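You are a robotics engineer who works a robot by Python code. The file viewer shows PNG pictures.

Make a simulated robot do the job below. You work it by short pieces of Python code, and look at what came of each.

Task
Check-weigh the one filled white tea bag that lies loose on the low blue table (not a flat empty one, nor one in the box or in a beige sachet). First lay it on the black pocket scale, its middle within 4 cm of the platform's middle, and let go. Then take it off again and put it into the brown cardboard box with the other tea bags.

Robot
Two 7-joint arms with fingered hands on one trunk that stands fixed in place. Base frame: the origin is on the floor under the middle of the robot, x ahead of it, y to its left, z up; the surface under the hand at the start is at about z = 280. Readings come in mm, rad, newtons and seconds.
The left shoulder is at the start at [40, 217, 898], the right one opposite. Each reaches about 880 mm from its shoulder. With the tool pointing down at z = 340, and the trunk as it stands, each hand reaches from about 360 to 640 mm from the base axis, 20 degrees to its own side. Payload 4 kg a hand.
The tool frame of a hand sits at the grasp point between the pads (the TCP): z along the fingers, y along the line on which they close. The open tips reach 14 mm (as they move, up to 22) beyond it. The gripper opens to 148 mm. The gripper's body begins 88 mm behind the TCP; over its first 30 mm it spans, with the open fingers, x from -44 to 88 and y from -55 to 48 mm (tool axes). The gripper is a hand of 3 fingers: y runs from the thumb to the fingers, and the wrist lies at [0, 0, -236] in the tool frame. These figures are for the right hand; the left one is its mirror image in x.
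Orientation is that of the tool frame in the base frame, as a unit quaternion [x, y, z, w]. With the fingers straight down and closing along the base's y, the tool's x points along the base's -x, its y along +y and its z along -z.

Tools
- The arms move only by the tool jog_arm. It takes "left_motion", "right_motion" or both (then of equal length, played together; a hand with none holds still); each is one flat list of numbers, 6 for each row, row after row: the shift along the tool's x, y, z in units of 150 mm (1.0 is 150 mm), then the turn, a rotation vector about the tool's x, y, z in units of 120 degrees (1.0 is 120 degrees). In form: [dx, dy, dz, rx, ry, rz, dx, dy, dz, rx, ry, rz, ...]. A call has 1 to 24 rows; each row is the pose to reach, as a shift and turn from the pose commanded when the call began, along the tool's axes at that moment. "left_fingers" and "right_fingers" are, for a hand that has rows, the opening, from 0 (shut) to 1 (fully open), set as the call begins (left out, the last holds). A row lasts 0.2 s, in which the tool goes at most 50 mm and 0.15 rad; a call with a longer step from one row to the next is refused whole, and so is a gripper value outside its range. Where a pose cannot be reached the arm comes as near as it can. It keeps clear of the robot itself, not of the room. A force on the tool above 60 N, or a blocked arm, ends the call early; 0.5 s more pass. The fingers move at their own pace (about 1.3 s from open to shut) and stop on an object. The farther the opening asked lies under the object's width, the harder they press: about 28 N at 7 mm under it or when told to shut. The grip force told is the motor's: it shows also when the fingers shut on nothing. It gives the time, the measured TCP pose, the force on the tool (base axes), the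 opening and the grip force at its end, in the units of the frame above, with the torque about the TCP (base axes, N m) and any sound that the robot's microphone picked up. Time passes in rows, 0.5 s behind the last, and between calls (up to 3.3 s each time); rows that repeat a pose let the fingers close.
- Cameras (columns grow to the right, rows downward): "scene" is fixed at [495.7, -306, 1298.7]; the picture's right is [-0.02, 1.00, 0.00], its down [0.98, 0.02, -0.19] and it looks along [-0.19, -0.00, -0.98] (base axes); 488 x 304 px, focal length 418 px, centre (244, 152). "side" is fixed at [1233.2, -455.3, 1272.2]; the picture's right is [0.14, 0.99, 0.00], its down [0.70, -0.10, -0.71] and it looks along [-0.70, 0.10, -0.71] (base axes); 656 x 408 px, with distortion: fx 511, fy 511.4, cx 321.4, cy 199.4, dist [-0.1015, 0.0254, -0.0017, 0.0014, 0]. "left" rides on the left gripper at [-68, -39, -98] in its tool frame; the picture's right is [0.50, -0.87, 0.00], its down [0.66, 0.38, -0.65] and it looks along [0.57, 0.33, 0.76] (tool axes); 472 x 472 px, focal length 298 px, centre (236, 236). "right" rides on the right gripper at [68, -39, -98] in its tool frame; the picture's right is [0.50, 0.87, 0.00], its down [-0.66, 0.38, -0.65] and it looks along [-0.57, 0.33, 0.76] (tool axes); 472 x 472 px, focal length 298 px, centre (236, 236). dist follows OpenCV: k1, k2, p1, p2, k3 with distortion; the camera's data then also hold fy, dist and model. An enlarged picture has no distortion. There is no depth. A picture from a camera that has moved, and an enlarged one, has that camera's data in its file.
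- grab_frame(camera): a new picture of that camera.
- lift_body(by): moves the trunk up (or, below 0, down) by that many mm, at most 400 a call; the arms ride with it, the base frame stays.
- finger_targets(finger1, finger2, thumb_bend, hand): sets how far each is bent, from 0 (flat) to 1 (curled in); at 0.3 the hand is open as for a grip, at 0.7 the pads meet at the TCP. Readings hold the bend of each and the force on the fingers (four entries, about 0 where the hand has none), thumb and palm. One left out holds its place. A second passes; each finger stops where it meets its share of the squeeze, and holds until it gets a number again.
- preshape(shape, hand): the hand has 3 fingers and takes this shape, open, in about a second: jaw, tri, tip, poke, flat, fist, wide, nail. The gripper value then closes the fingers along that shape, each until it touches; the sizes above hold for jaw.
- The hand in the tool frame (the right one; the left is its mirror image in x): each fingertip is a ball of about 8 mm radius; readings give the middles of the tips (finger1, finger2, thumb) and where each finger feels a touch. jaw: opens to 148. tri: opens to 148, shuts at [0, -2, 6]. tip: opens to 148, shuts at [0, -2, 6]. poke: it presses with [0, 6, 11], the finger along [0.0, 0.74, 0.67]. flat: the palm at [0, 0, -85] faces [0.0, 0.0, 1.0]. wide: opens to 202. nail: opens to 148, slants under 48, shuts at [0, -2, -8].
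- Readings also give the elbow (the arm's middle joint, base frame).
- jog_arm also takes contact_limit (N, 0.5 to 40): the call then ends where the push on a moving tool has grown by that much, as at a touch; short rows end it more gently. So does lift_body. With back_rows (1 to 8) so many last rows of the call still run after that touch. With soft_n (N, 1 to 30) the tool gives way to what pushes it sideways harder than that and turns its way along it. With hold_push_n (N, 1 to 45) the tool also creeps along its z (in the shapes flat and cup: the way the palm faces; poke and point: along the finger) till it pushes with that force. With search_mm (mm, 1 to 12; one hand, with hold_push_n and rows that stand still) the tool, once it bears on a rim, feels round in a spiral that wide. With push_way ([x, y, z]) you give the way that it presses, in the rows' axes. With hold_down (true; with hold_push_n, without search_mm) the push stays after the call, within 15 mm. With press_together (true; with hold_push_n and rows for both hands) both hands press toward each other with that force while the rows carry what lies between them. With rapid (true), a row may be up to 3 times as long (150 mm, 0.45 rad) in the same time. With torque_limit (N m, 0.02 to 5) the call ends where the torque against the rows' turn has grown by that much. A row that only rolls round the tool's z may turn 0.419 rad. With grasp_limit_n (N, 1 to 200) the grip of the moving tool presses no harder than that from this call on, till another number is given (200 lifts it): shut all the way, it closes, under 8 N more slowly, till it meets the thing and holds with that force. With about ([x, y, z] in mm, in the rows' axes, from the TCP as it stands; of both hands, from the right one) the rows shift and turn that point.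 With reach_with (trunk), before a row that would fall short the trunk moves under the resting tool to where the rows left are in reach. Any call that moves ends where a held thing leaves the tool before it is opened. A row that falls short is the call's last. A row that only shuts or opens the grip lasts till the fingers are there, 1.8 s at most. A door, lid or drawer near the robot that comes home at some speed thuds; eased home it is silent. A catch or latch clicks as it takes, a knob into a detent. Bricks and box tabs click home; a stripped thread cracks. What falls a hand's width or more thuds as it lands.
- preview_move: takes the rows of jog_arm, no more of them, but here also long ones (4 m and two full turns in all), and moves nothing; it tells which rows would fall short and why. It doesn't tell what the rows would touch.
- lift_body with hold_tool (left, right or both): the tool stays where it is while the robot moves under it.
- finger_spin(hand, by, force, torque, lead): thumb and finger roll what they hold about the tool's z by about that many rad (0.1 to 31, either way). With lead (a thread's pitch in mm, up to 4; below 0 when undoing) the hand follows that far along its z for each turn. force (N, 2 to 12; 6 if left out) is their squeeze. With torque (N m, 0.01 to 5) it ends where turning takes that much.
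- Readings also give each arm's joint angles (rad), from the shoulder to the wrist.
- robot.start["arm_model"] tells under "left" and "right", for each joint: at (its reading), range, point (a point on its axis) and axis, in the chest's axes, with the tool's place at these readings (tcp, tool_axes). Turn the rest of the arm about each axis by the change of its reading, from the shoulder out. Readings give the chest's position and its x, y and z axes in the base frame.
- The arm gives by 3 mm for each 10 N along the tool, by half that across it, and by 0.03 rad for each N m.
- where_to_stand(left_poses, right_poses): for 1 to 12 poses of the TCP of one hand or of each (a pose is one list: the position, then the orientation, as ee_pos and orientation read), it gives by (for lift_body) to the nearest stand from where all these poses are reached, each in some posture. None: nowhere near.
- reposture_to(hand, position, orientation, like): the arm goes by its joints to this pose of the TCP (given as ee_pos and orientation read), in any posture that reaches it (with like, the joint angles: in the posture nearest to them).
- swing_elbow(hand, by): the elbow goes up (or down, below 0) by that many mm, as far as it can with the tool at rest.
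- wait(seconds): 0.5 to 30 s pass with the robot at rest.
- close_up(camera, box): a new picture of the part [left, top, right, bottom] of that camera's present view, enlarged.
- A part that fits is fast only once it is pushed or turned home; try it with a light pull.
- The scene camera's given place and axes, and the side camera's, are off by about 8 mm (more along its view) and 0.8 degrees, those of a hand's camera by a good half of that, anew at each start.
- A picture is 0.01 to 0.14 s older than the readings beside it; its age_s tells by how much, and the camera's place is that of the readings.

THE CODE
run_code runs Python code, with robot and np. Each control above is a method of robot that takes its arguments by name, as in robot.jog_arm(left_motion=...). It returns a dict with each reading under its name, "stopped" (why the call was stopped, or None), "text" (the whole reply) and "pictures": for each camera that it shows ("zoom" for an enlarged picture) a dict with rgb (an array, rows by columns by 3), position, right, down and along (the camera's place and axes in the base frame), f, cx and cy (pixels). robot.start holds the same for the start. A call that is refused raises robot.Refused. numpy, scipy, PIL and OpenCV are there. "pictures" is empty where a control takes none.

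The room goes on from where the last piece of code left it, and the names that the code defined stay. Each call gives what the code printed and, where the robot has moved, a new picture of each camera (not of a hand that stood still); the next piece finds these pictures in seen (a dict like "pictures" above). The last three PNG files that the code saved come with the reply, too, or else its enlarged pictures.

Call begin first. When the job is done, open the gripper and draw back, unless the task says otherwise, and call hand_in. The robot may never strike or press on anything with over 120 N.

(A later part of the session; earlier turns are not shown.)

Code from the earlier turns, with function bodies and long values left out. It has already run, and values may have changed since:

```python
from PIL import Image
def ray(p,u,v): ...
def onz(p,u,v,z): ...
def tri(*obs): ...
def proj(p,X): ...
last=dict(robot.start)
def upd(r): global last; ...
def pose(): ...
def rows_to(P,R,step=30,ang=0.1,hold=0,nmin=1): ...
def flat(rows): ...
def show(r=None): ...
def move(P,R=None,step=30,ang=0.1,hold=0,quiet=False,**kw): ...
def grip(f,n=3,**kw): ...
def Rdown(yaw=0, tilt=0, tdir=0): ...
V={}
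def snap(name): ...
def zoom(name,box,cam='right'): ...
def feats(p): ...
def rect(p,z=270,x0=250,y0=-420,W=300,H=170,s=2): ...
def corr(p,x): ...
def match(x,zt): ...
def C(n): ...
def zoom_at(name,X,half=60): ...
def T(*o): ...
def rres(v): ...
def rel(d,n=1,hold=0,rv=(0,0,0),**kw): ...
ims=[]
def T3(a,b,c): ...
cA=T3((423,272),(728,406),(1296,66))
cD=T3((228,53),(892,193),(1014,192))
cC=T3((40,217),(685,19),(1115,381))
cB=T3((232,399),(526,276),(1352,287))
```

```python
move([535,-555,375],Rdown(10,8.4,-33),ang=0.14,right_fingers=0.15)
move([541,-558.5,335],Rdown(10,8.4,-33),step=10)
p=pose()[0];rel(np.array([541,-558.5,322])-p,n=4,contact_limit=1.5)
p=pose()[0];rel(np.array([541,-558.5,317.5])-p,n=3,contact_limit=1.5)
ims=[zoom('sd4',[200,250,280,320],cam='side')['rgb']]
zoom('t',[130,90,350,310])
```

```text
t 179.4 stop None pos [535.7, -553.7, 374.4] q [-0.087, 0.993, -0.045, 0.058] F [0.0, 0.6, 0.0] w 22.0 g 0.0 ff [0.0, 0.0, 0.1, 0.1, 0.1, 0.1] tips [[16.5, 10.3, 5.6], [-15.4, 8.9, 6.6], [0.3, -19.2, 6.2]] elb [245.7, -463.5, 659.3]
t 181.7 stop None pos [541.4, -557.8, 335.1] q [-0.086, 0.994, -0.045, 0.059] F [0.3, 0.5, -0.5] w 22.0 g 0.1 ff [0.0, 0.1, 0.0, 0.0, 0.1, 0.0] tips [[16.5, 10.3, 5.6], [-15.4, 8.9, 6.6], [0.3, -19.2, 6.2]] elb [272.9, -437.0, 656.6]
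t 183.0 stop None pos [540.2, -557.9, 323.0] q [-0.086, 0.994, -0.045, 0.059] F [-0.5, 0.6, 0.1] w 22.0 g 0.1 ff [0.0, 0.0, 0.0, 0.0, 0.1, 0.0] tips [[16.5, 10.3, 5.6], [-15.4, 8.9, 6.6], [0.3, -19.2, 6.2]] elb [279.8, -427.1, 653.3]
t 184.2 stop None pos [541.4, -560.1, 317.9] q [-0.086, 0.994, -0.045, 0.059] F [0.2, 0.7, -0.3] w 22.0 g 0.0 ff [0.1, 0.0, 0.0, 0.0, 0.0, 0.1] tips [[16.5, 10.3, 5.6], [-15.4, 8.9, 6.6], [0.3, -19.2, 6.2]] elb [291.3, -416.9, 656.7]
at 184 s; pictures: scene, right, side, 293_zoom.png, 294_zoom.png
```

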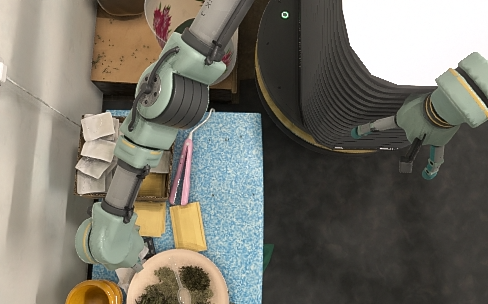

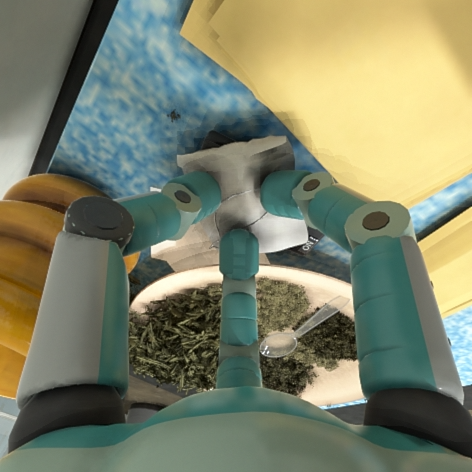

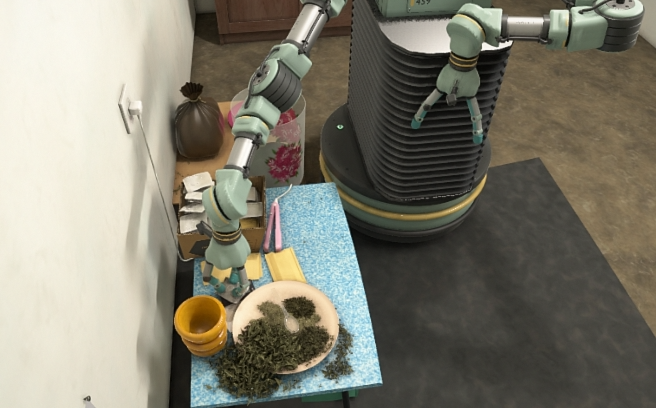

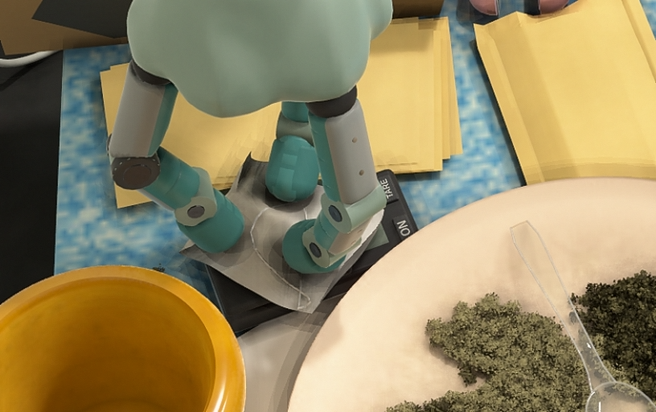

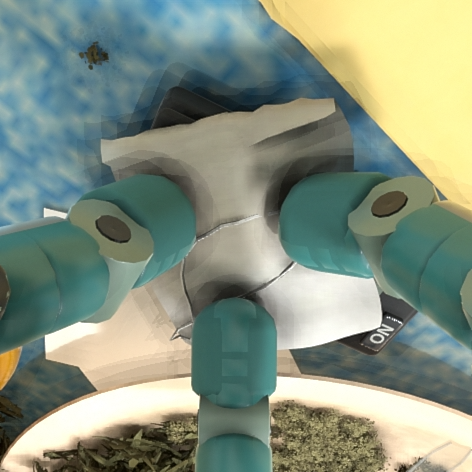

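```python
zt_=pose()[1].apply([0,0,1])
rel([-5,-1,-0.5],rv=zt_*40,n=12,contact_limit=2.5)
zoom('sd4',[200,250,280,320],cam='side');zoom('t',[130,90,350,310])
```

```text
t 187.1 stop None pos [537.0, -560.7, 316.2] q [0.257, 0.963, -0.024, 0.072] F [0.1, 0.4, 1.1] w 21.9 g 0.0 ff [0.0, 0.1, 0.0, 0.0, 0.0, 0.0] tips [[17.1, 8.5, 6.3], [-15.4, 8.9, 6.6], [0.3, -19.2, 6.2]] elb [280.0, -424.9, 650.5]
at 187 s; pictures: scene, right, side, 297_zoom.png, 298_zoom.png
```

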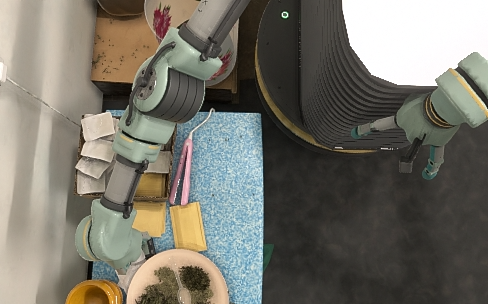

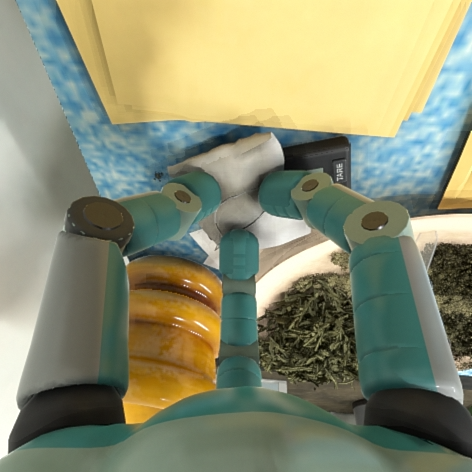

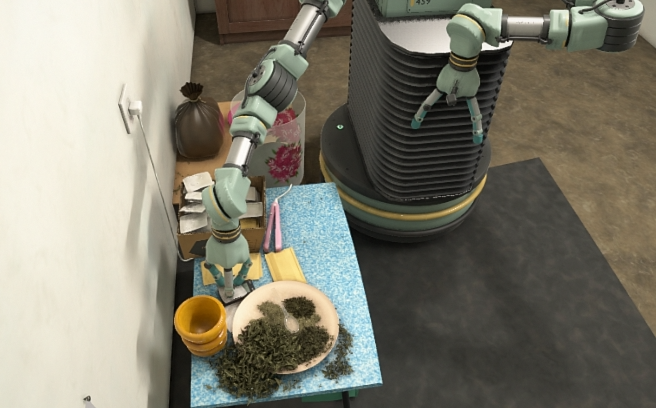

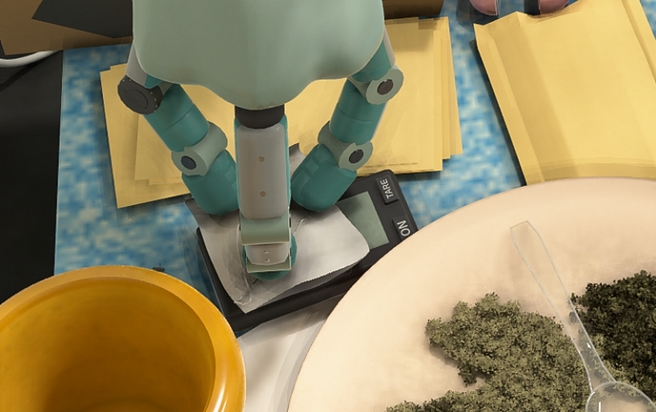

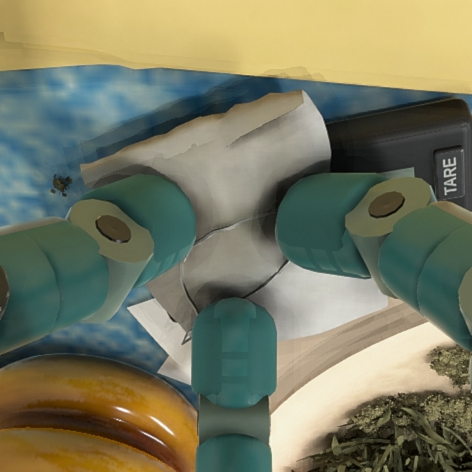

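```python
r=rel([0,0,20],n=5)
move([528,-557,375],Rdown(-14,8.4,-33),right_fingers=0.47)
zoom_at('w1z',[537,-560,302],75)
move([520,-550,400],Rdown(-85,6,-33),ang=0.14)
zoom_at('w4z',[537,-560,302],70)
Image.fromarray(np.hstack([V['w1z']['rgb'],V['w4z']['rgb']]).astype(np.uint8)).save('a.png')
Image.fromarray(np.hstack([rect(C(n),z=301,x0=480,y0=-620,W=130,H=130,s=4) for n in('w1z','w4z')])).save('top.png')
```

```text
t 188.6 stop None pos [537.9, -560.8, 337.4] q [0.257, 0.963, -0.023, 0.072] F [-0.1, -0.3, -0.5] w 21.9 g 0.0 ff [0.1, 0.0, 0.0, 0.0, 0.1, 0.1] tips [[17.1, 8.5, 6.3], [-15.4, 8.9, 6.6], [0.3, -19.2, 6.2]] elb [268.8, -442.2, 656.0]
t 189.6 stop None pos [528.2, -558.3, 374.1] q [0.12, 0.99, -0.031, 0.064] F [0.1, 0.2, 0.5] w 69.4 g 0.1 ff [0.0, 0.1, 0.1, 0.1, 0.0, 0.0] tips [[37.2, 21.6, 5.9], [-37.3, 21.1, 6.0], [-0.2, -42.6, 6.6]] elb [240.0, -471.8, 662.5]
t 192.8 stop None pos [518.7, -547.9, 400.8] q [0.676, 0.735, 0.009, 0.053] F [0.4, -0.3, 1.3] w 69.4 g 0.0 ff [0.0, 0.0, 0.0, 0.0, 0.0, 0.1] tips [[37.2, 21.6, 5.9], [-37.3, 21.1, 6.0], [-0.2, -42.6, 6.6]] elb [227.0, -476.9, 666.3]
at 193 s; pictures: scene, right, side, a.png, top.png
```

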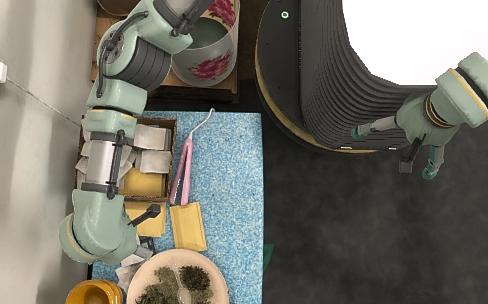

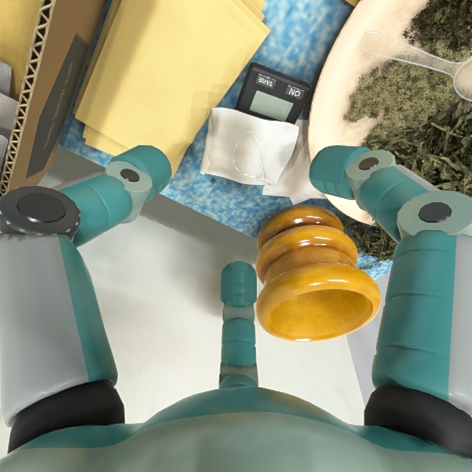

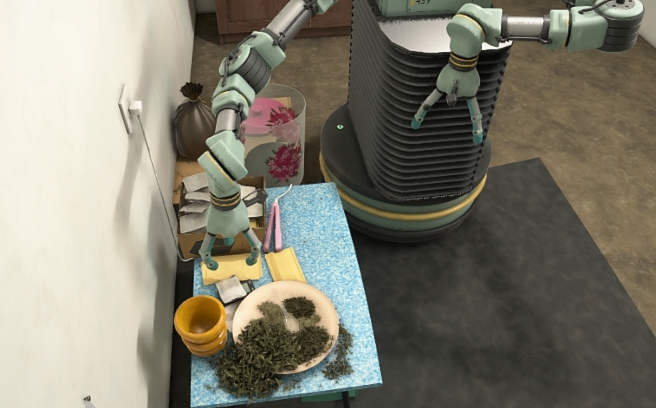

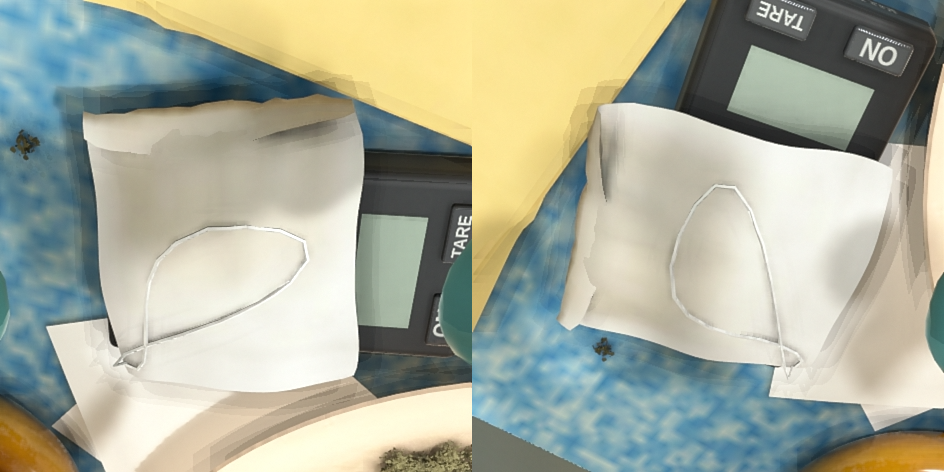

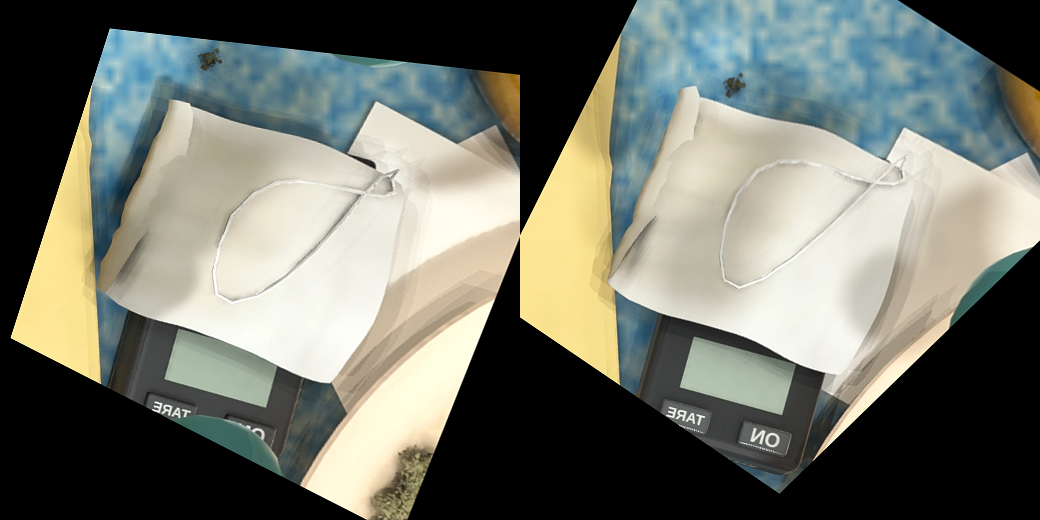

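```python
print('stack edge',T(('w1z',470,143),('w4z',684-472,2)), [onz(C('w1z'),u,v,287) for u,v in [(470,143),(300,80)]],[onz(C('w4z'),u-472,v,287) for u,v in [(684,2),(560,180)]])
SCc=np.array([546.2,-562.8]);LAT=np.array([0.961,0.276]);ALO=np.array([-0.276,0.961])
Rs=Rdown(-12,9,-33)
def tips_sc():
    p,R=pose();out=[]
    for t in last['right_fingertips']:
        w=p+R.apply(t);out.append([(w[:2]-SCc)@LAT,(w[:2]-SCc)@ALO,w[2]-8])
    print('lat,along,bottom: low',np.round(out[0],1),'far',np.round(out[1],1),'thumb',np.round(out[2],1));return np.array(out)
def plan(r,lat_near=-31.5,along=1.,bot=300.4):
    far=Rs.apply([-0.866*r,0.5*r,6]);low=Rs.apply([0.866*r,0.5*r,6]);th=Rs.apply([0,-r,6]);mid=Rs.apply([0,0,6])
    lat=lat_near-max(low[:2]@LAT,th[:2]@LAT)
    xy=SCc+lat*LAT+(along-mid[:2]@ALO)*ALO
    return np.r_[xy,bot+8-far[2]]
for r_ in (44,36,28,20,14): print(r_,plan(r_))
P0=plan(44,-30.5,bot=301.5)
move([*P0[:2],360],Rs,ang=0.14,right_fingers=0.485)
print(robot.preview_move(right_motion=flat(rows_to(P0-[0,0,1],Rs,step=10)))['text'])
move([*P0[:2],332],Rs,step=8);tips_sc()
zoom('sd4',[200,250,280,320],cam='side');zoom('t',[110,70,370,330])
```

```text
stack edge (array([ 504.87, -524.5 ,  300.49]), array([0., 0.])) [array([ 510.14, -520.63,  287.  ]), array([ 509.16, -557.09,  287.  ])] [array([ 507.89, -527.81,  287.  ]), array([ 506.23, -573.78,  287.  ])]
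44 [ 534.85 -564.28  309.99]
36 [ 531.22 -565.33  310.78]
28 [ 527.58 -566.37  311.57]
20 [ 523.95 -567.41  312.36]
14 [ 521.22 -568.2   312.95]
t 195.4 stop None pos [535.7, -565.0, 358.7] q [0.105, 0.991, -0.037, 0.069] F [0.0, 0.8, 0.9] w 71.5 g 0.1 ff [0.0, 0.0, 0.0, 0.0, 0.0, 0.0] tips [[37.5, 21.7, 6.4], [-38.4, 21.9, 5.8], [0.1, -43.5, 5.5]] elb [252.6, -455.7, 658.7]
every row is in reach
right fingertips at the last pose, as now bent (base frame): [[504.0, -535.0, 298.0], [578.0, -550.0, 309.0], [527.0, -607.0, 308.0]]
t 196.7 stop None pos [535.3, -562.5, 332.8] q [0.102, 0.992, -0.036, 0.069] F [0.1, 0.7, 0.1] w 71.5 g 0.1 ff [0.1, 0.1, 0.1, 0.0, 0.0, 0.0] tips [[37.5, 21.7, 6.4], [-38.4, 21.9, 5.8], [0.1, -43.5, 5.5]] elb [265.1, -440.2, 650.7]
lat,along,bottom: low [-32.5  38.8 311.8] far [ 34.1   4.4 323.4] thumb [-30.3 -35.6 321.8]
at 197 s; pictures: scene, right, side, 311_zoom.png, 312_zoom.png
```

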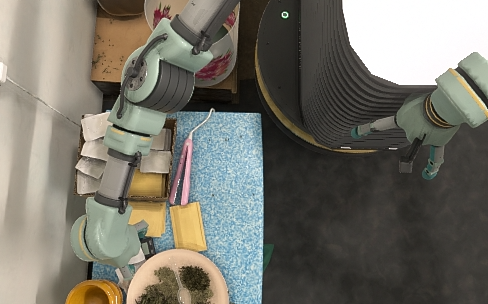

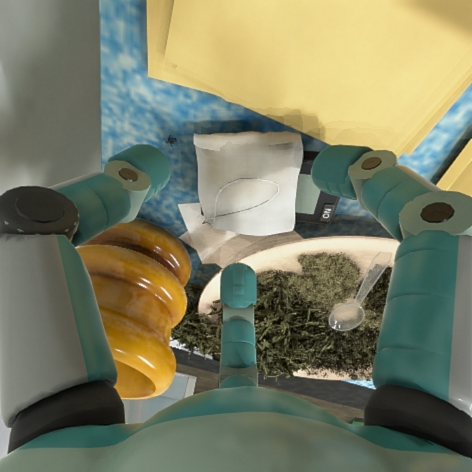

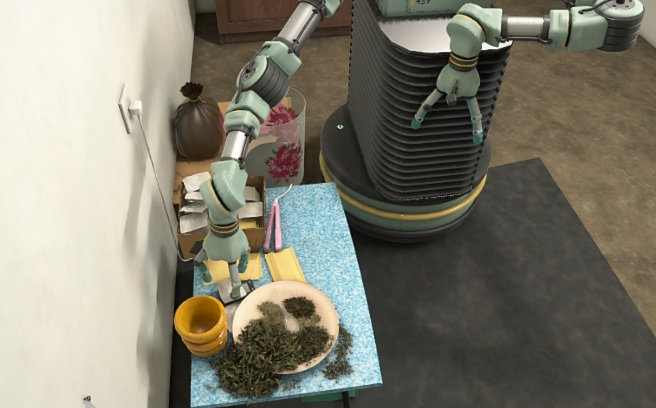

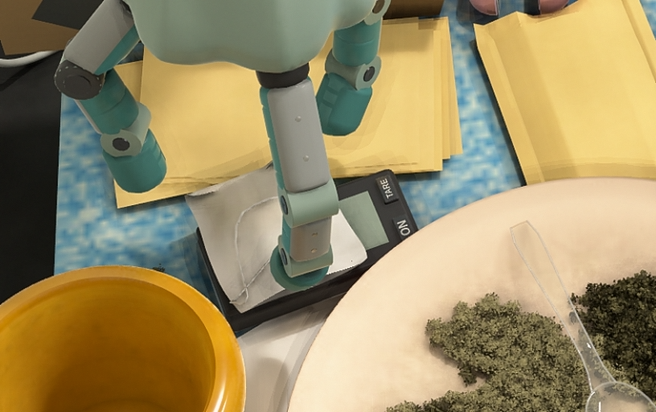

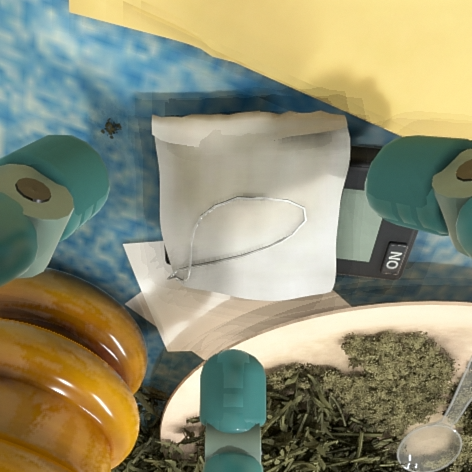

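```python
p=pose()[0];d=P0-p
rel([d[0],d[1]*0.6,-14],n=5,contact_limit=1.2);tips_sc()
if not last['stopped']:
    d=P0+[0,0,0.5]-pose()[0];print(d)
    rel(d,n=4,contact_limit=1.2);tips_sc()
zoom('sd4',[200,250,280,320],cam='side');zoom('t',[110,70,370,330])
```

```text
t 198.7 stop None pos [535.2, -564.9, 318.9] q [0.103, 0.992, -0.037, 0.068] F [0.2, -1.0, 0.0] w 71.5 g 0.1 ff [0.1, 0.0, 0.0, 0.0, 0.0, 0.0] tips [[37.5, 21.7, 6.4], [-38.4, 21.9, 5.8], [0.1, -43.5, 5.5]] elb [275.2, -430.6, 651.2]
lat,along,bottom: low [-33.2  36.6 297.9] far [ 33.4   2.  309.3] thumb [-31.2 -37.9 308. ]
[ 0.61  0.89 -7.31]
t 200.0 stop None pos [537.5, -563.8, 311.4] q [0.103, 0.992, -0.036, 0.07] F [0.3, -0.5, -0.4] w 71.5 g 0.1 ff [0.1, 0.0, 0.0, 0.1, 0.1, 0.1] tips [[37.5, 21.7, 6.4], [-38.4, 21.9, 5.8], [0.1, -43.5, 5.5]] elb [290.4, -419.1, 653.0]
lat,along,bottom: low [-30.6  37.  290.4] far [ 35.9   2.4 302. ] thumb [-28.6 -37.5 300.4]
at 200 s; pictures: scene, right, side, 316_zoom.png, 317_zoom.png
```

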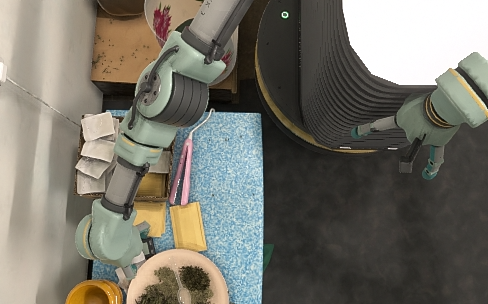

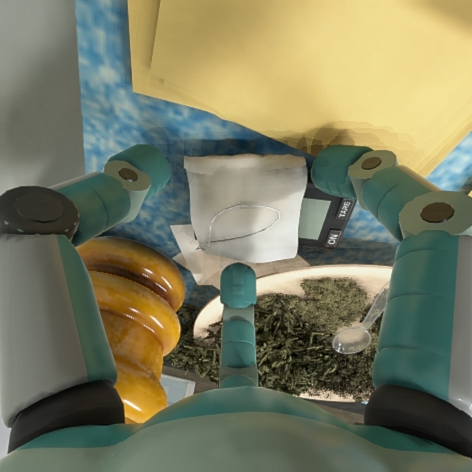

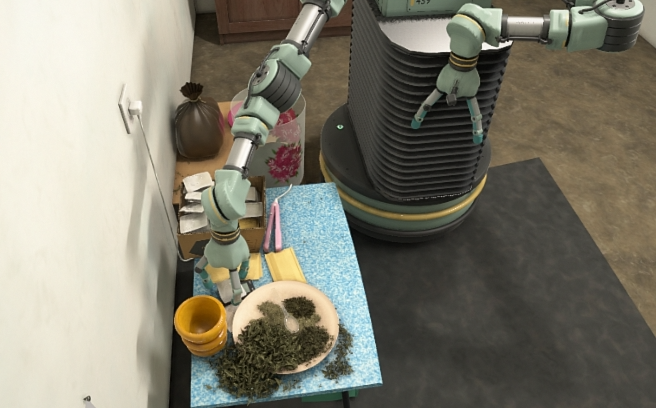

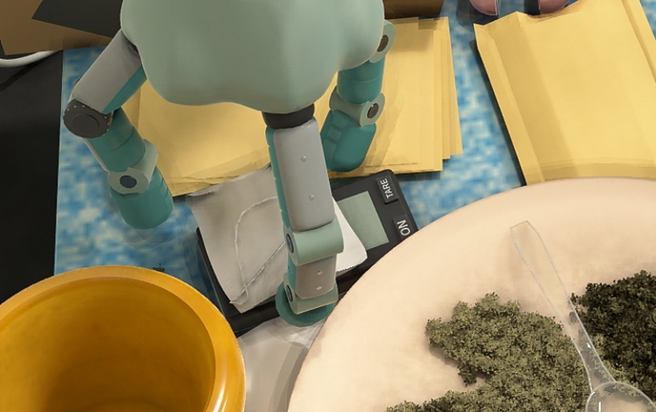

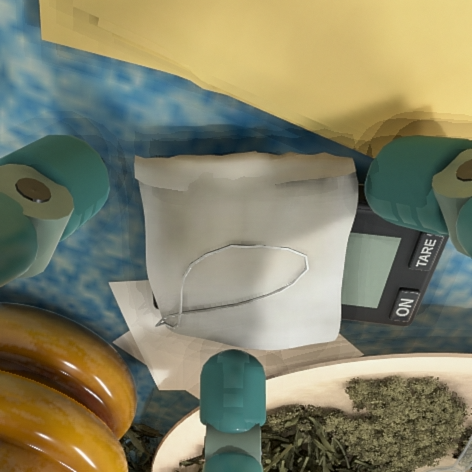

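```python
rel([-1.5,-0.3,-0.5],n=2);tips_sc()
b=last['right_bend'];print(b)
ims=[]
for db in (0.035,0.07):
    r=upd(robot.finger_targets(finger2=b[1]+db,hand='right'));show();t=tips_sc();print(last['right_bend'])
    ims.append(zoom('t',[110,70,370,330])['rgb'])
    if max(last['right_finger forces'])>1 or t[1,2]<299.5: break
zoom('sd4',[200,250,280,320],cam='side')
Image.fromarray(np.hstack(ims).astype(np.uint8)).save('a.png')
Image.fromarray(V['sd4']['rgb'].astype(np.uint8)).save('b.png')
```

```text
t 200.7 stop None pos [534.8, -564.8, 311.3] q [0.102, 0.992, -0.036, 0.068] F [-0.1, -0.8, -0.8] w 71.5 g 0.1 ff [0.0, 0.1, 0.0, 0.0, 0.1, 0.0] tips [[37.5, 21.7, 6.4], [-38.4, 21.9, 5.8], [0.1, -43.5, 5.5]] elb [287.3, -417.4, 654.6]
lat,along,bottom: low [-33.6  36.8 290.4] far [ 33.    2.3 301.8] thumb [-31.4 -37.7 300.4]
[0.51, 0.51, 0.51]
t 201.5 stop None pos [534.6, -564.9, 311.3] q [0.102, 0.992, -0.036, 0.068] F [-0.2, -0.9, -0.3] w 61.0 g 0.0 ff [0.0, 0.1, 0.0, 0.0, 0.0, 0.0] tips [[37.5, 21.7, 6.4], [-32.7, 19.7, 6.7], [0.1, -43.5, 5.5]] elb [285.1, -418.9, 653.4]
lat,along,bottom: low [-33.8  36.7 290.4] far [ 26.9   2.8 300.2] thumb [-31.7 -37.8 300.4]
[0.51, 0.54, 0.51]
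t 202.4 stop None pos [534.6, -565.0, 311.3] q [0.102, 0.992, -0.036, 0.068] F [-0.1, 0.9, -0.6] w 61.0 g 0.1 ff [0.0, 0.0, 0.0, 0.1, 0.0, 0.0] tips [[37.5, 21.7, 6.4], [-28.8, 17.0, 5.8], [0.1, -43.5, 5.5]] elb [285.1, -418.9, 653.4]
lat,along,bottom: low [-33.9  36.6 290.4] far [ 22.1   2.2 300.7] thumb [-31.7 -37.8 300.4]
[0.51, 0.56, 0.51]
at 203 s; pictures: scene, right, side, a.png, b.png
```

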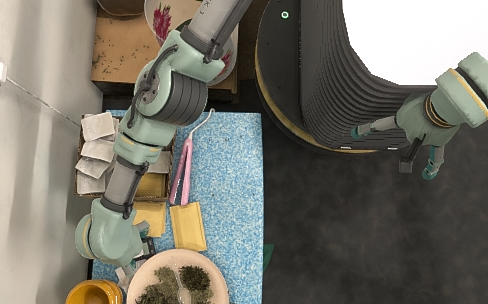

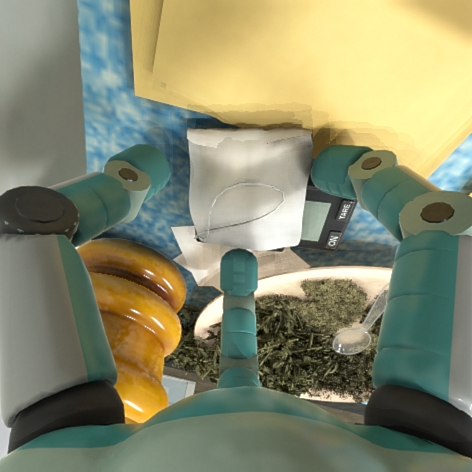

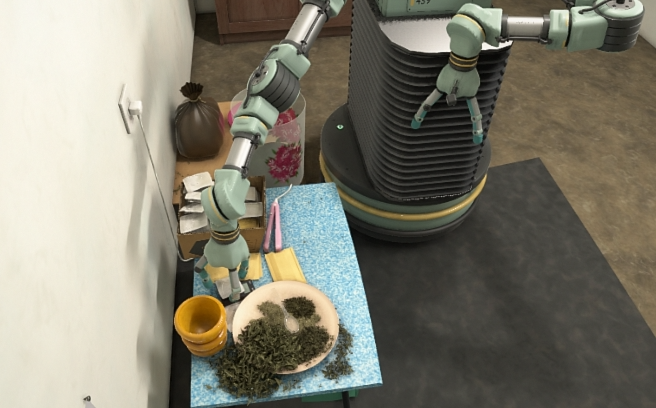

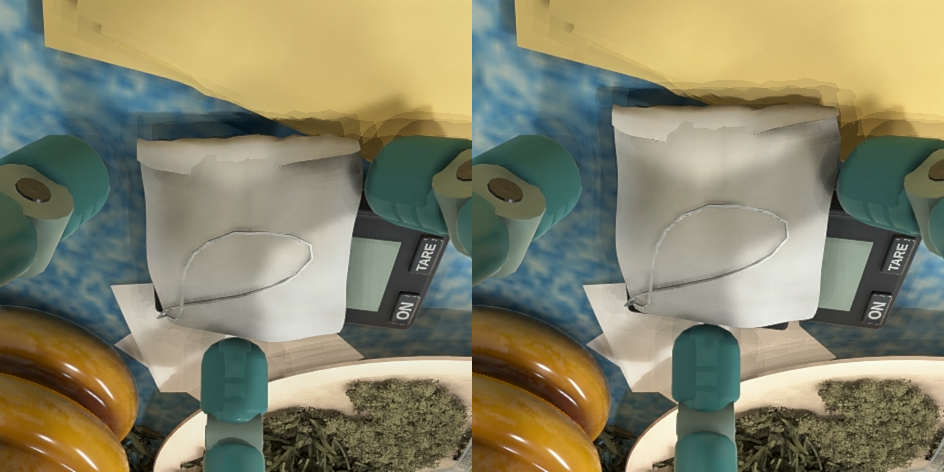

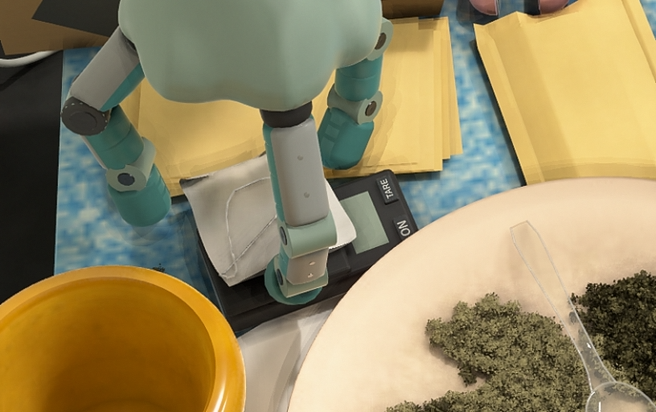

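```python
def step_to(r_,f,bot=300.5,lat=-31.0):
    d=plan(r_,lat,along=1.0,bot=bot)-pose()[0]
    d[2]=np.clip(d[2],-1,2)
    rel(d,n=2)
    grip(f,n=3);t=tips_sc();ims.append(zoom('t',[130,70,350,290])['rgb']);return t
ims=[]
step_to(33,0.34)
if max(last['right_finger forces'])<1: step_to(26,0.25)
zoom('sd4',[200,250,280,320],cam='side')
Image.fromarray(np.hstack(ims).astype(np.uint8)).save('a.png')
Image.fromarray(V['sd4']['rgb'].astype(np.uint8)).save('b.png')
```

```text
t 203.7 stop None pos [531.5, -564.6, 311.3] q [0.102, 0.992, -0.036, 0.068] F [0.7, 0.7, -1.2] w 61.0 g 0.1 ff [0.1, 0.0, 0.0, 0.1, 0.0, 0.0] tips [[37.5, 21.7, 6.4], [-27.8, 15.3, 5.6], [0.1, -43.5, 5.5]] elb [274.9, -428.9, 649.9]
t 205.0 stop None pos [531.2, -564.7, 311.2] q [0.102, 0.992, -0.036, 0.068] F [-0.1, 0.3, 0.1] w 50.7 g 0.1 ff [0.0, 0.0, 0.0, 0.0, 0.0, 0.0] tips [[27.7, 15.7, 6.3], [-27.8, 15.3, 5.6], [-0.1, -32.9, 5.8]] elb [274.9, -428.9, 649.9]
lat,along,bottom: low [-31.3  28.1 292.1] far [ 17.2   2.4 300.7] thumb [-29.7 -27.4 299.4]
t 206.4 stop None pos [527.3, -565.7, 311.6] q [0.102, 0.992, -0.036, 0.068] F [0.0, 0.0, 0.1] w 50.6 g 0.0 ff [0.0, 0.0, 0.1, 0.0, 0.0, 0.0] tips [[27.7, 15.7, 6.3], [-28.4, 16.1, 6.0], [-0.1, -32.9, 5.8]] elb [266.9, -432.5, 645.1]
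t 208.3 stop None pos [527.5, -565.6, 311.7] q [0.102, 0.992, -0.036, 0.068] F [0.0, 0.4, 0.0] w 33.5 g 0.9 ff [0.0, 0.0, 0.0, 0.0, 0.0, 0.0] tips [[19.7, 11.1, 4.7], [-18.9, 11.3, 4.6], [0.1, -22.9, 4.4]] elb [266.9, -432.5, 645.1]
lat,along,bottom: low [-30.4  20.7 295.6] far [  3.6   3.2 301.2] thumb [-29.1 -18.2 300.7]
at 209 s; pictures: scene, right, side, a.png, b.png
```

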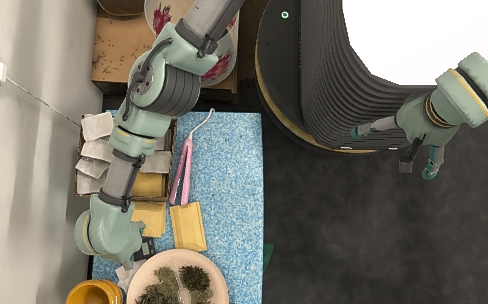

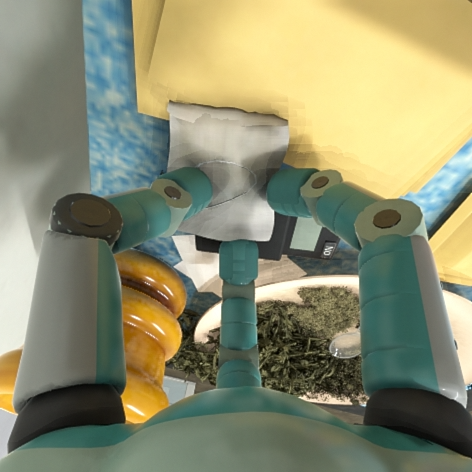

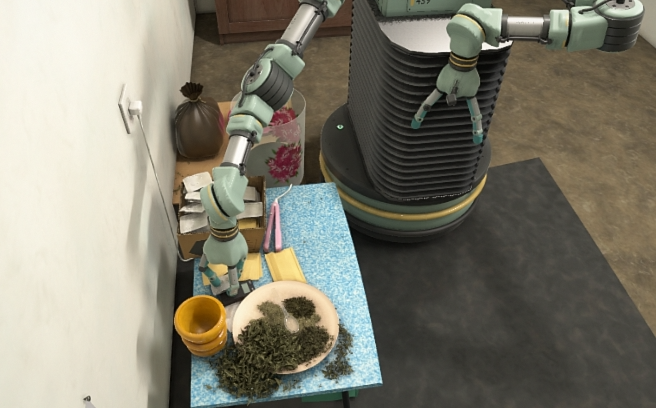

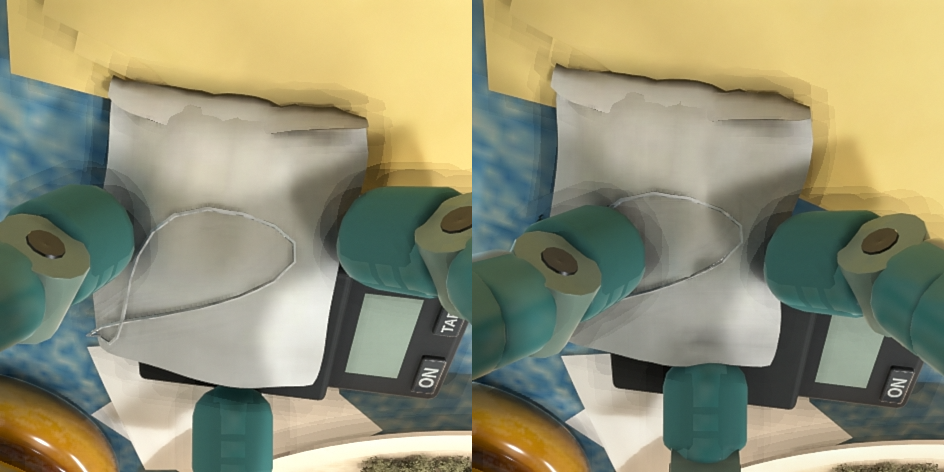

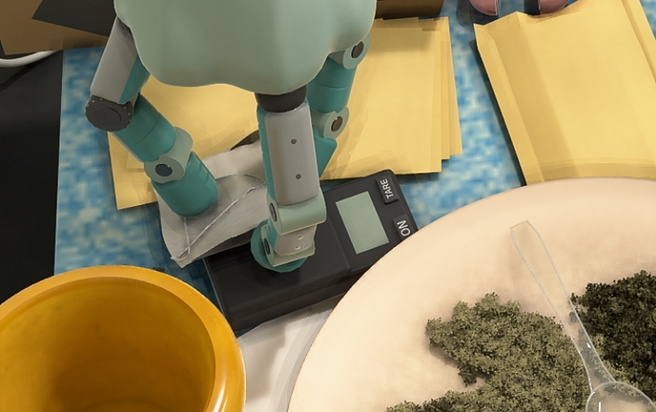

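```python
rel([0,0,3],n=2,hold=2,right_fingers=0.36)
rel([0,0,12],n=3,hold=1,right_fingers=0.48)
move([515,-565,370],Rdown(-12,9,-33))
Bq=[518,-570,297]
zoom_at('w1z',Bq,80)
move([515,-555,395],Rdown(60,6,-33),ang=0.14)
zoom_at('w3z',Bq,75)
move([505,-555,395],Rdown(-85,6,-33),ang=0.14)
zoom_at('w4z',Bq,75)
zoom('sd4',[200,250,280,320],cam='side')
Image.fromarray(np.hstack([V['w1z']['rgb'],V['w3z']['rgb'],V['w4z']['rgb']]).astype(np.uint8)).save('a.png')
Image.fromarray(V['sd4']['rgb'].astype(np.uint8)).save('b.png')
```

```text
t 214.3 stop None pos [527.3, -566.5, 314.2] q [0.102, 0.992, -0.036, 0.068] F [-0.6, -0.5, -0.5] w 53.5 g 0.0 ff [0.0, 0.0, 0.1, 0.1, 0.0, 0.0] tips [[29.8, 16.9, 5.2], [-28.7, 17.0, 5.8], [0.6, -34.0, 6.6]] elb [266.0, -435.4, 647.1]
t 215.7 stop None pos [527.0, -566.1, 327.6] q [0.102, 0.992, -0.036, 0.068] F [-0.1, 0.0, 0.0] w 70.7 g 0.0 ff [0.1, 0.1, 0.1, 0.0, 0.0, 0.1] tips [[38.2, 21.4, 5.3], [-37.1, 21.7, 6.3], [0.4, -43.7, 5.8]] elb [257.8, -443.5, 647.0]
t 216.7 stop None pos [516.5, -564.9, 369.3] q [0.107, 0.991, -0.037, 0.07] F [0.3, 0.4, -0.4] w 70.7 g 0.2 ff [0.0, 0.0, 0.1, 0.0, 0.0, 0.1] tips [[38.2, 21.4, 5.3], [-37.1, 21.7, 6.3], [0.4, -43.7, 5.8]] elb [225.2, -478.5, 654.6]
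t 220.0 stop None pos [514.0, -555.0, 395.9] q [-0.501, 0.864, -0.044, 0.026] F [-0.4, -0.5, -0.4] w 70.7 g 0.0 ff [0.0, 0.1, 0.0, 0.0, 0.0, 0.0] tips [[38.2, 21.4, 5.3], [-37.1, 21.7, 6.3], [0.4, -43.7, 5.8]] elb [226.7, -483.9, 670.6]
t 224.3 stop None pos [505.1, -556.6, 393.6] q [0.677, 0.734, 0.009, 0.052] F [-0.5, -0.4, 0.7] w 70.7 g 0.2 ff [0.0, 0.1, 0.1, 0.1, 0.1, 0.0] tips [[38.2, 21.4, 5.3], [-37.1, 21.7, 6.3], [0.4, -43.7, 5.8]] elb [219.0, -491.9, 667.2]
at 224 s; pictures: scene, right, side, a.png, b.png
```

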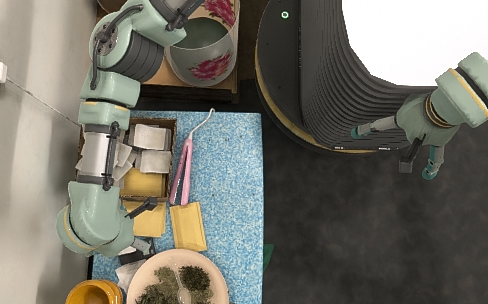

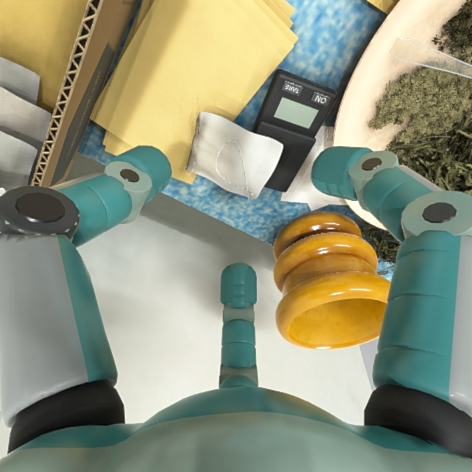

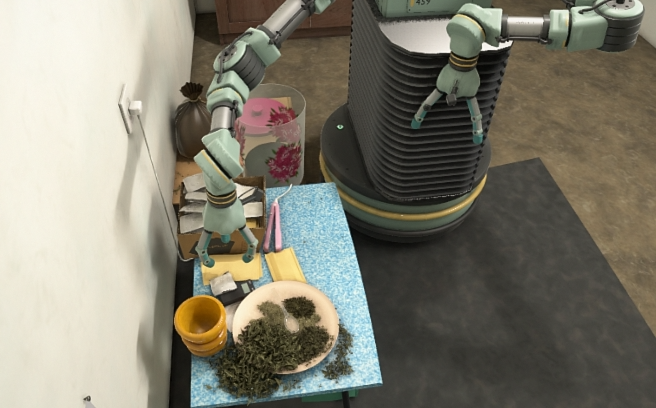

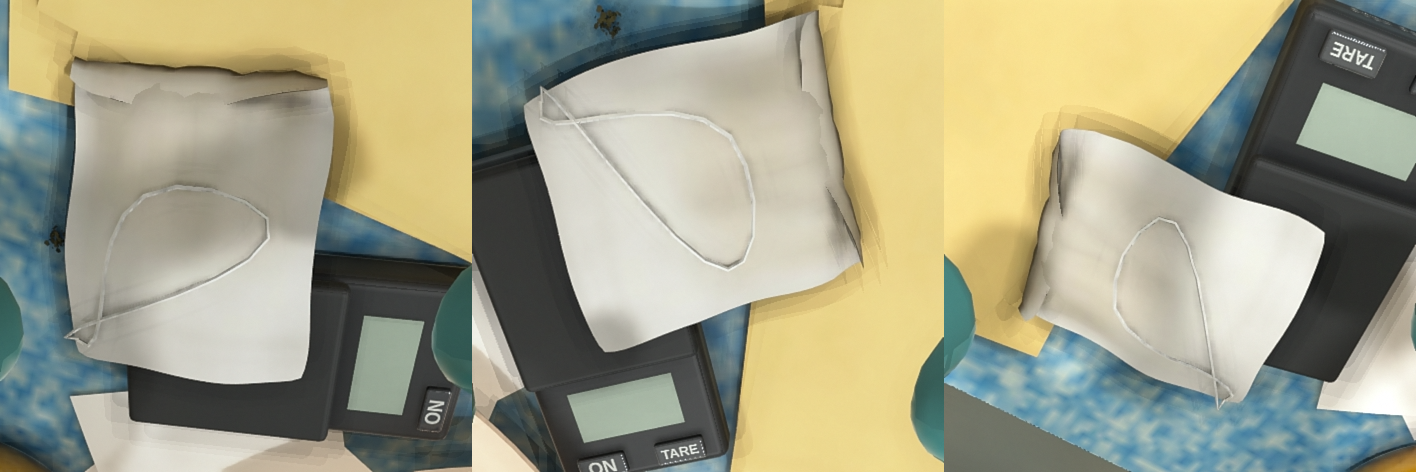

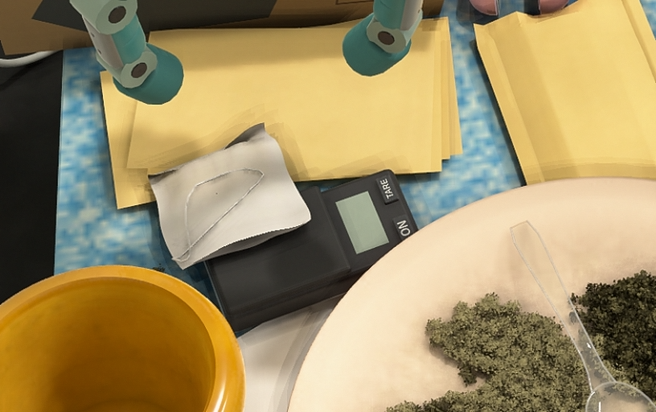

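```python
cA=T3((302,379),(606,351),(1325,234));cD=T3((329,82),(862,263),(1059,132));cC=T3((72,60),(817,10),(1022,319));cB=T3((86,351),(525,106),(1238,402))
for c in (cA,cB,cC,cD): print(c)
print('mid',np.mean([c[0] for c in (cA,cB,cC,cD)],0))
print('string',T3((267,238),(729,269),(1160,218)))
print('stack corner',T(('w1z',9,90),('w4z',1037-944,356)))
print('crumb',T(('w1z',54,238),('w3z',608-472,21)))
print('plat',T3((326,440),(528,389),(1420,200))[0],[onz(C('w1z'),u,v,299) for u,v in [(131,419),(326,440),(350,288)]])
Image.fromarray(np.hstack([rect(C(n),z=295,x0=460,y0=-630,W=130,H=130,s=4) for n in('w1z','w3z','w4z')])).save('top.png')
# stack top height by photo-consistency
for z in (283,285,287,289,291):
    a=onz(C('w1z'),330,200,z);b=onz(C('w1z'),470,259,z);c=onz(C('w3z'),752-472,303,z);d=onz(C('w3z'),730-472,470,z);e=onz(C('w4z'),1168-944,160,z);f=onz(C('w4z'),1290-944,2,z)
    print(z,[np.round(v[:2],1).tolist() for v in (a,b,c,d,e,f)])
```

```text
(array([ 539.76, -547.01,  307.6 ]), array([0.9, 0.6, 0.4]))
(array([ 553.99, -595.85,  304.93]), array([1.6, 0.9, 0.9]))
(array([ 498.22, -612.08,  292.27]), array([1.1, 0.3, 0.9]))
(array([ 483.26, -564.7 ,  294.8 ]), array([0.9, 0.9, 1. ]))
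mid [ 518.81 -579.91  299.9 ]
string (array([ 511.38, -565.57,  303.58]), array([1.2, 1.7, 2.7]))
stack corner (array([ 508.55, -623.06,  289.13]), array([0.1, 0.1]))
crumb (array([ 540.45, -609.13,  285.12]), array([0.1, 0.1]))
plat [ 560.04 -532.41  297.87] [array([ 574.42, -579.59,  299.  ]), array([ 561.2 , -531.62,  299.  ]), array([ 519.38, -543.55,  299.  ])]
283 [[510.0, -552.7], [511.6, -517.9], [507.9, -550.9], [511.3, -504.5], [508.8, -561.8], [510.7, -519.9]]
285 [[509.1, -553.0], [510.7, -518.6], [507.8, -551.6], [511.2, -505.6], [508.2, -561.1], [510.1, -519.6]]
287 [[508.1, -553.4], [509.8, -519.3], [507.8, -552.3], [511.2, -506.8], [507.6, -560.3], [509.5, -519.3]]
289 [[507.2, -553.7], [508.8, -520.0], [507.8, -553.1], [511.1, -507.9], [507.0, -559.6], [508.9, -518.9]]
291 [[506.3, -554.0], [507.9, -520.7], [507.8, -553.8], [511.1, -509.1], [506.4, -558.9], [508.2, -518.6]]
at 224 s; pictures: top.png
```

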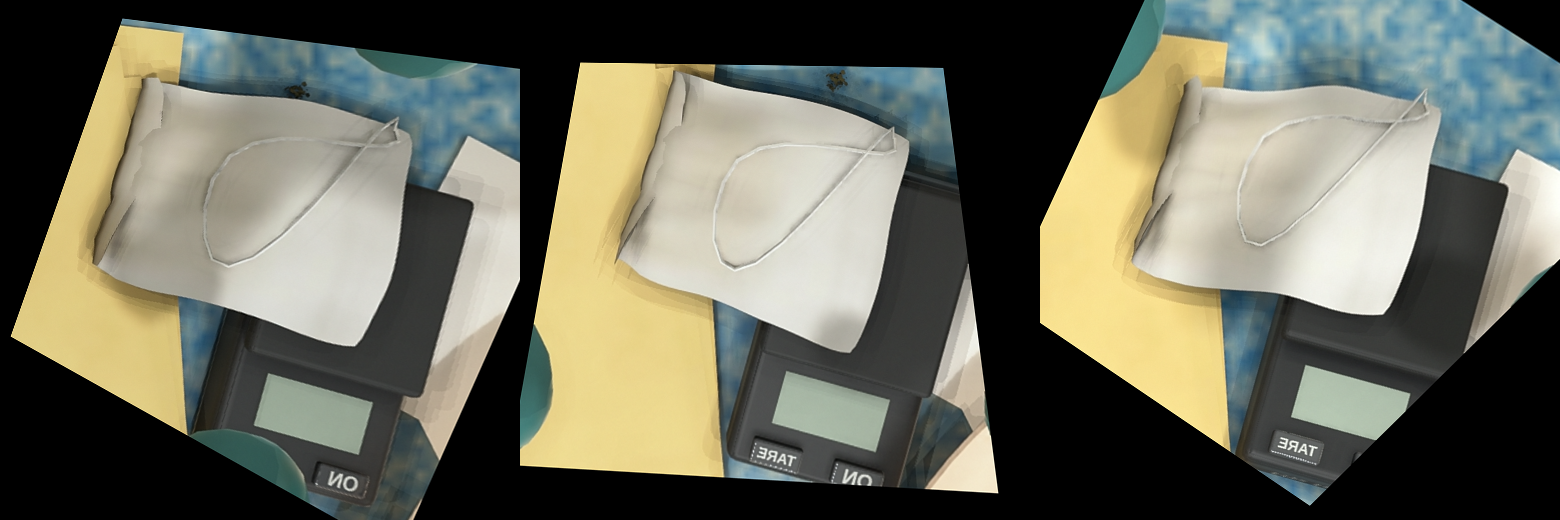

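```python
Rp=Rdown(-133,18,17)
def tips_sc():
    p,R=pose();out=[]
    for t in last['right_fingertips']:
        w=p+R.apply(t);out.append([(w[:2]-SCc)@LAT,(w[:2]-SCc)@ALO,w[2]-8])
    print('lat,along,bottom: f1(far)',np.round(out[0],1),'f2',np.round(out[1],1),'thumb',np.round(out[2],1));return np.array(out)
def plan2(r,lat=-36,along=-9,bot=288.6):
    m=Rp.apply((np.array([-0.866*r,0.5*r,6])+np.array([0,-r,6]))/2)
    return np.r_[SCc+lat*LAT+along*ALO,bot+8]-m
P0=plan2(42);print(P0,plan2(13))
print(robot.preview_move(right_motion=flat(rows_to(P0+[0,0,60],Rp,step=30)+[rows_to(P0,Rp)[-1]]))['text'])
move(P0+[0,0,75],Rp,ang=0.1,right_fingers=0.46)
print(robot.preview_move(right_motion=flat(rows_to(P0-[0,0,1],Rp,step=10)))['text'])
print(last['right_joint angles'])
```

```text
[ 531.41 -576.09  308.8 ] [ 518.23 -580.12  304.31]
every row is in reach
right fingertips at the last pose, as now bent (base frame): [[572.0, -562.0, 317.0], [525.0, -616.0, 297.0], [502.0, -545.0, 297.0]]
t 226.6 stop None pos [529.8, -575.5, 383.4] q [0.906, 0.394, 0.154, 0.017] F [0.5, 0.8, 0.3] w 68.9 g 0.1 ff [0.0, 0.1, 0.0, 0.1, 0.0, 0.0] tips [[36.3, 19.9, 4.8], [-35.9, 21.0, 6.3], [0.2, -42.6, 4.8]] elb [211.7, -489.0, 661.1]
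every row is in reach
right fingertips at the last pose, as now bent (base frame): [[571.0, -563.0, 317.0], [526.0, -616.0, 297.0], [504.0, -547.0, 297.0]]
[0.681, 0.88, -0.497, 0.822, 1.573, -1.401, 0.791]
at 227 s; pictures: scene, right, side
```

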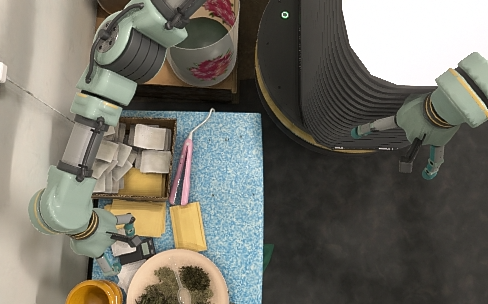

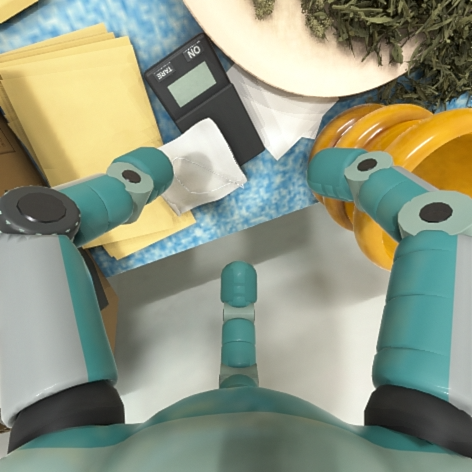

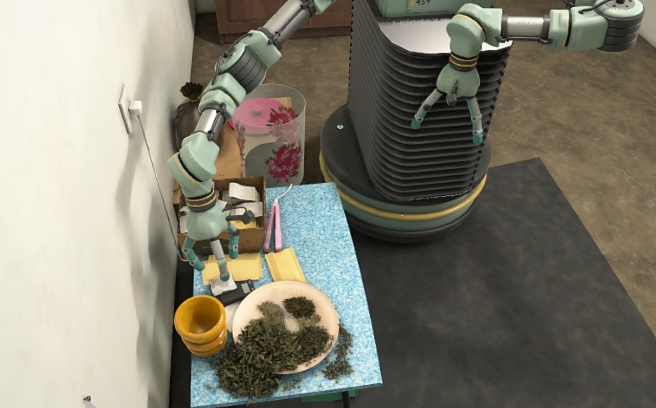

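```python
move(P0+[0,0,28],Rp,step=8,contact_limit=3);tips_sc()
if not last['stopped']:
    d=P0+[0,0,8]-pose()[0];rel(d,n=6,contact_limit=1.5);tips_sc()
zoom('sd4',[190,240,280,320],cam='side');zoom('t',[110,70,370,330])
```

```text
t 229.6 stop None pos [533.2, -575.2, 336.4] q [0.905, 0.395, 0.157, 0.019] F [-0.2, -0.8, -0.8] w 68.9 g 0.0 ff [0.1, 0.1, 0.0, 0.0, 0.0, 0.0] tips [[36.3, 19.9, 4.8], [-35.9, 21.0, 6.3], [0.2, -42.6, 4.8]] elb [237.4, -464.9, 647.9]
lat,along,bottom: f1(far) [ 24.9  -6.6 336.8] f2 [-32.8 -44.8 316.1] thumb [-35.2  28.3 317.1]
t 231.3 stop None pos [530.5, -574.8, 318.0] q [0.905, 0.396, 0.157, 0.02] F [0.6, 0.1, 0.2] w 68.9 g 0.1 ff [0.0, 0.1, 0.0, 0.1, 0.1, 0.1] tips [[36.3, 19.9, 4.8], [-35.9, 21.0, 6.3], [0.2, -42.6, 4.8]] elb [252.3, -452.3, 646.4]
lat,along,bottom: f1(far) [ 22.4  -5.4 318.4] f2 [-35.2 -43.7 297.8] thumb [-37.7  29.3 298.7]
at 231 s; pictures: scene, right, side, 353_zoom.png, 354_zoom.png
```

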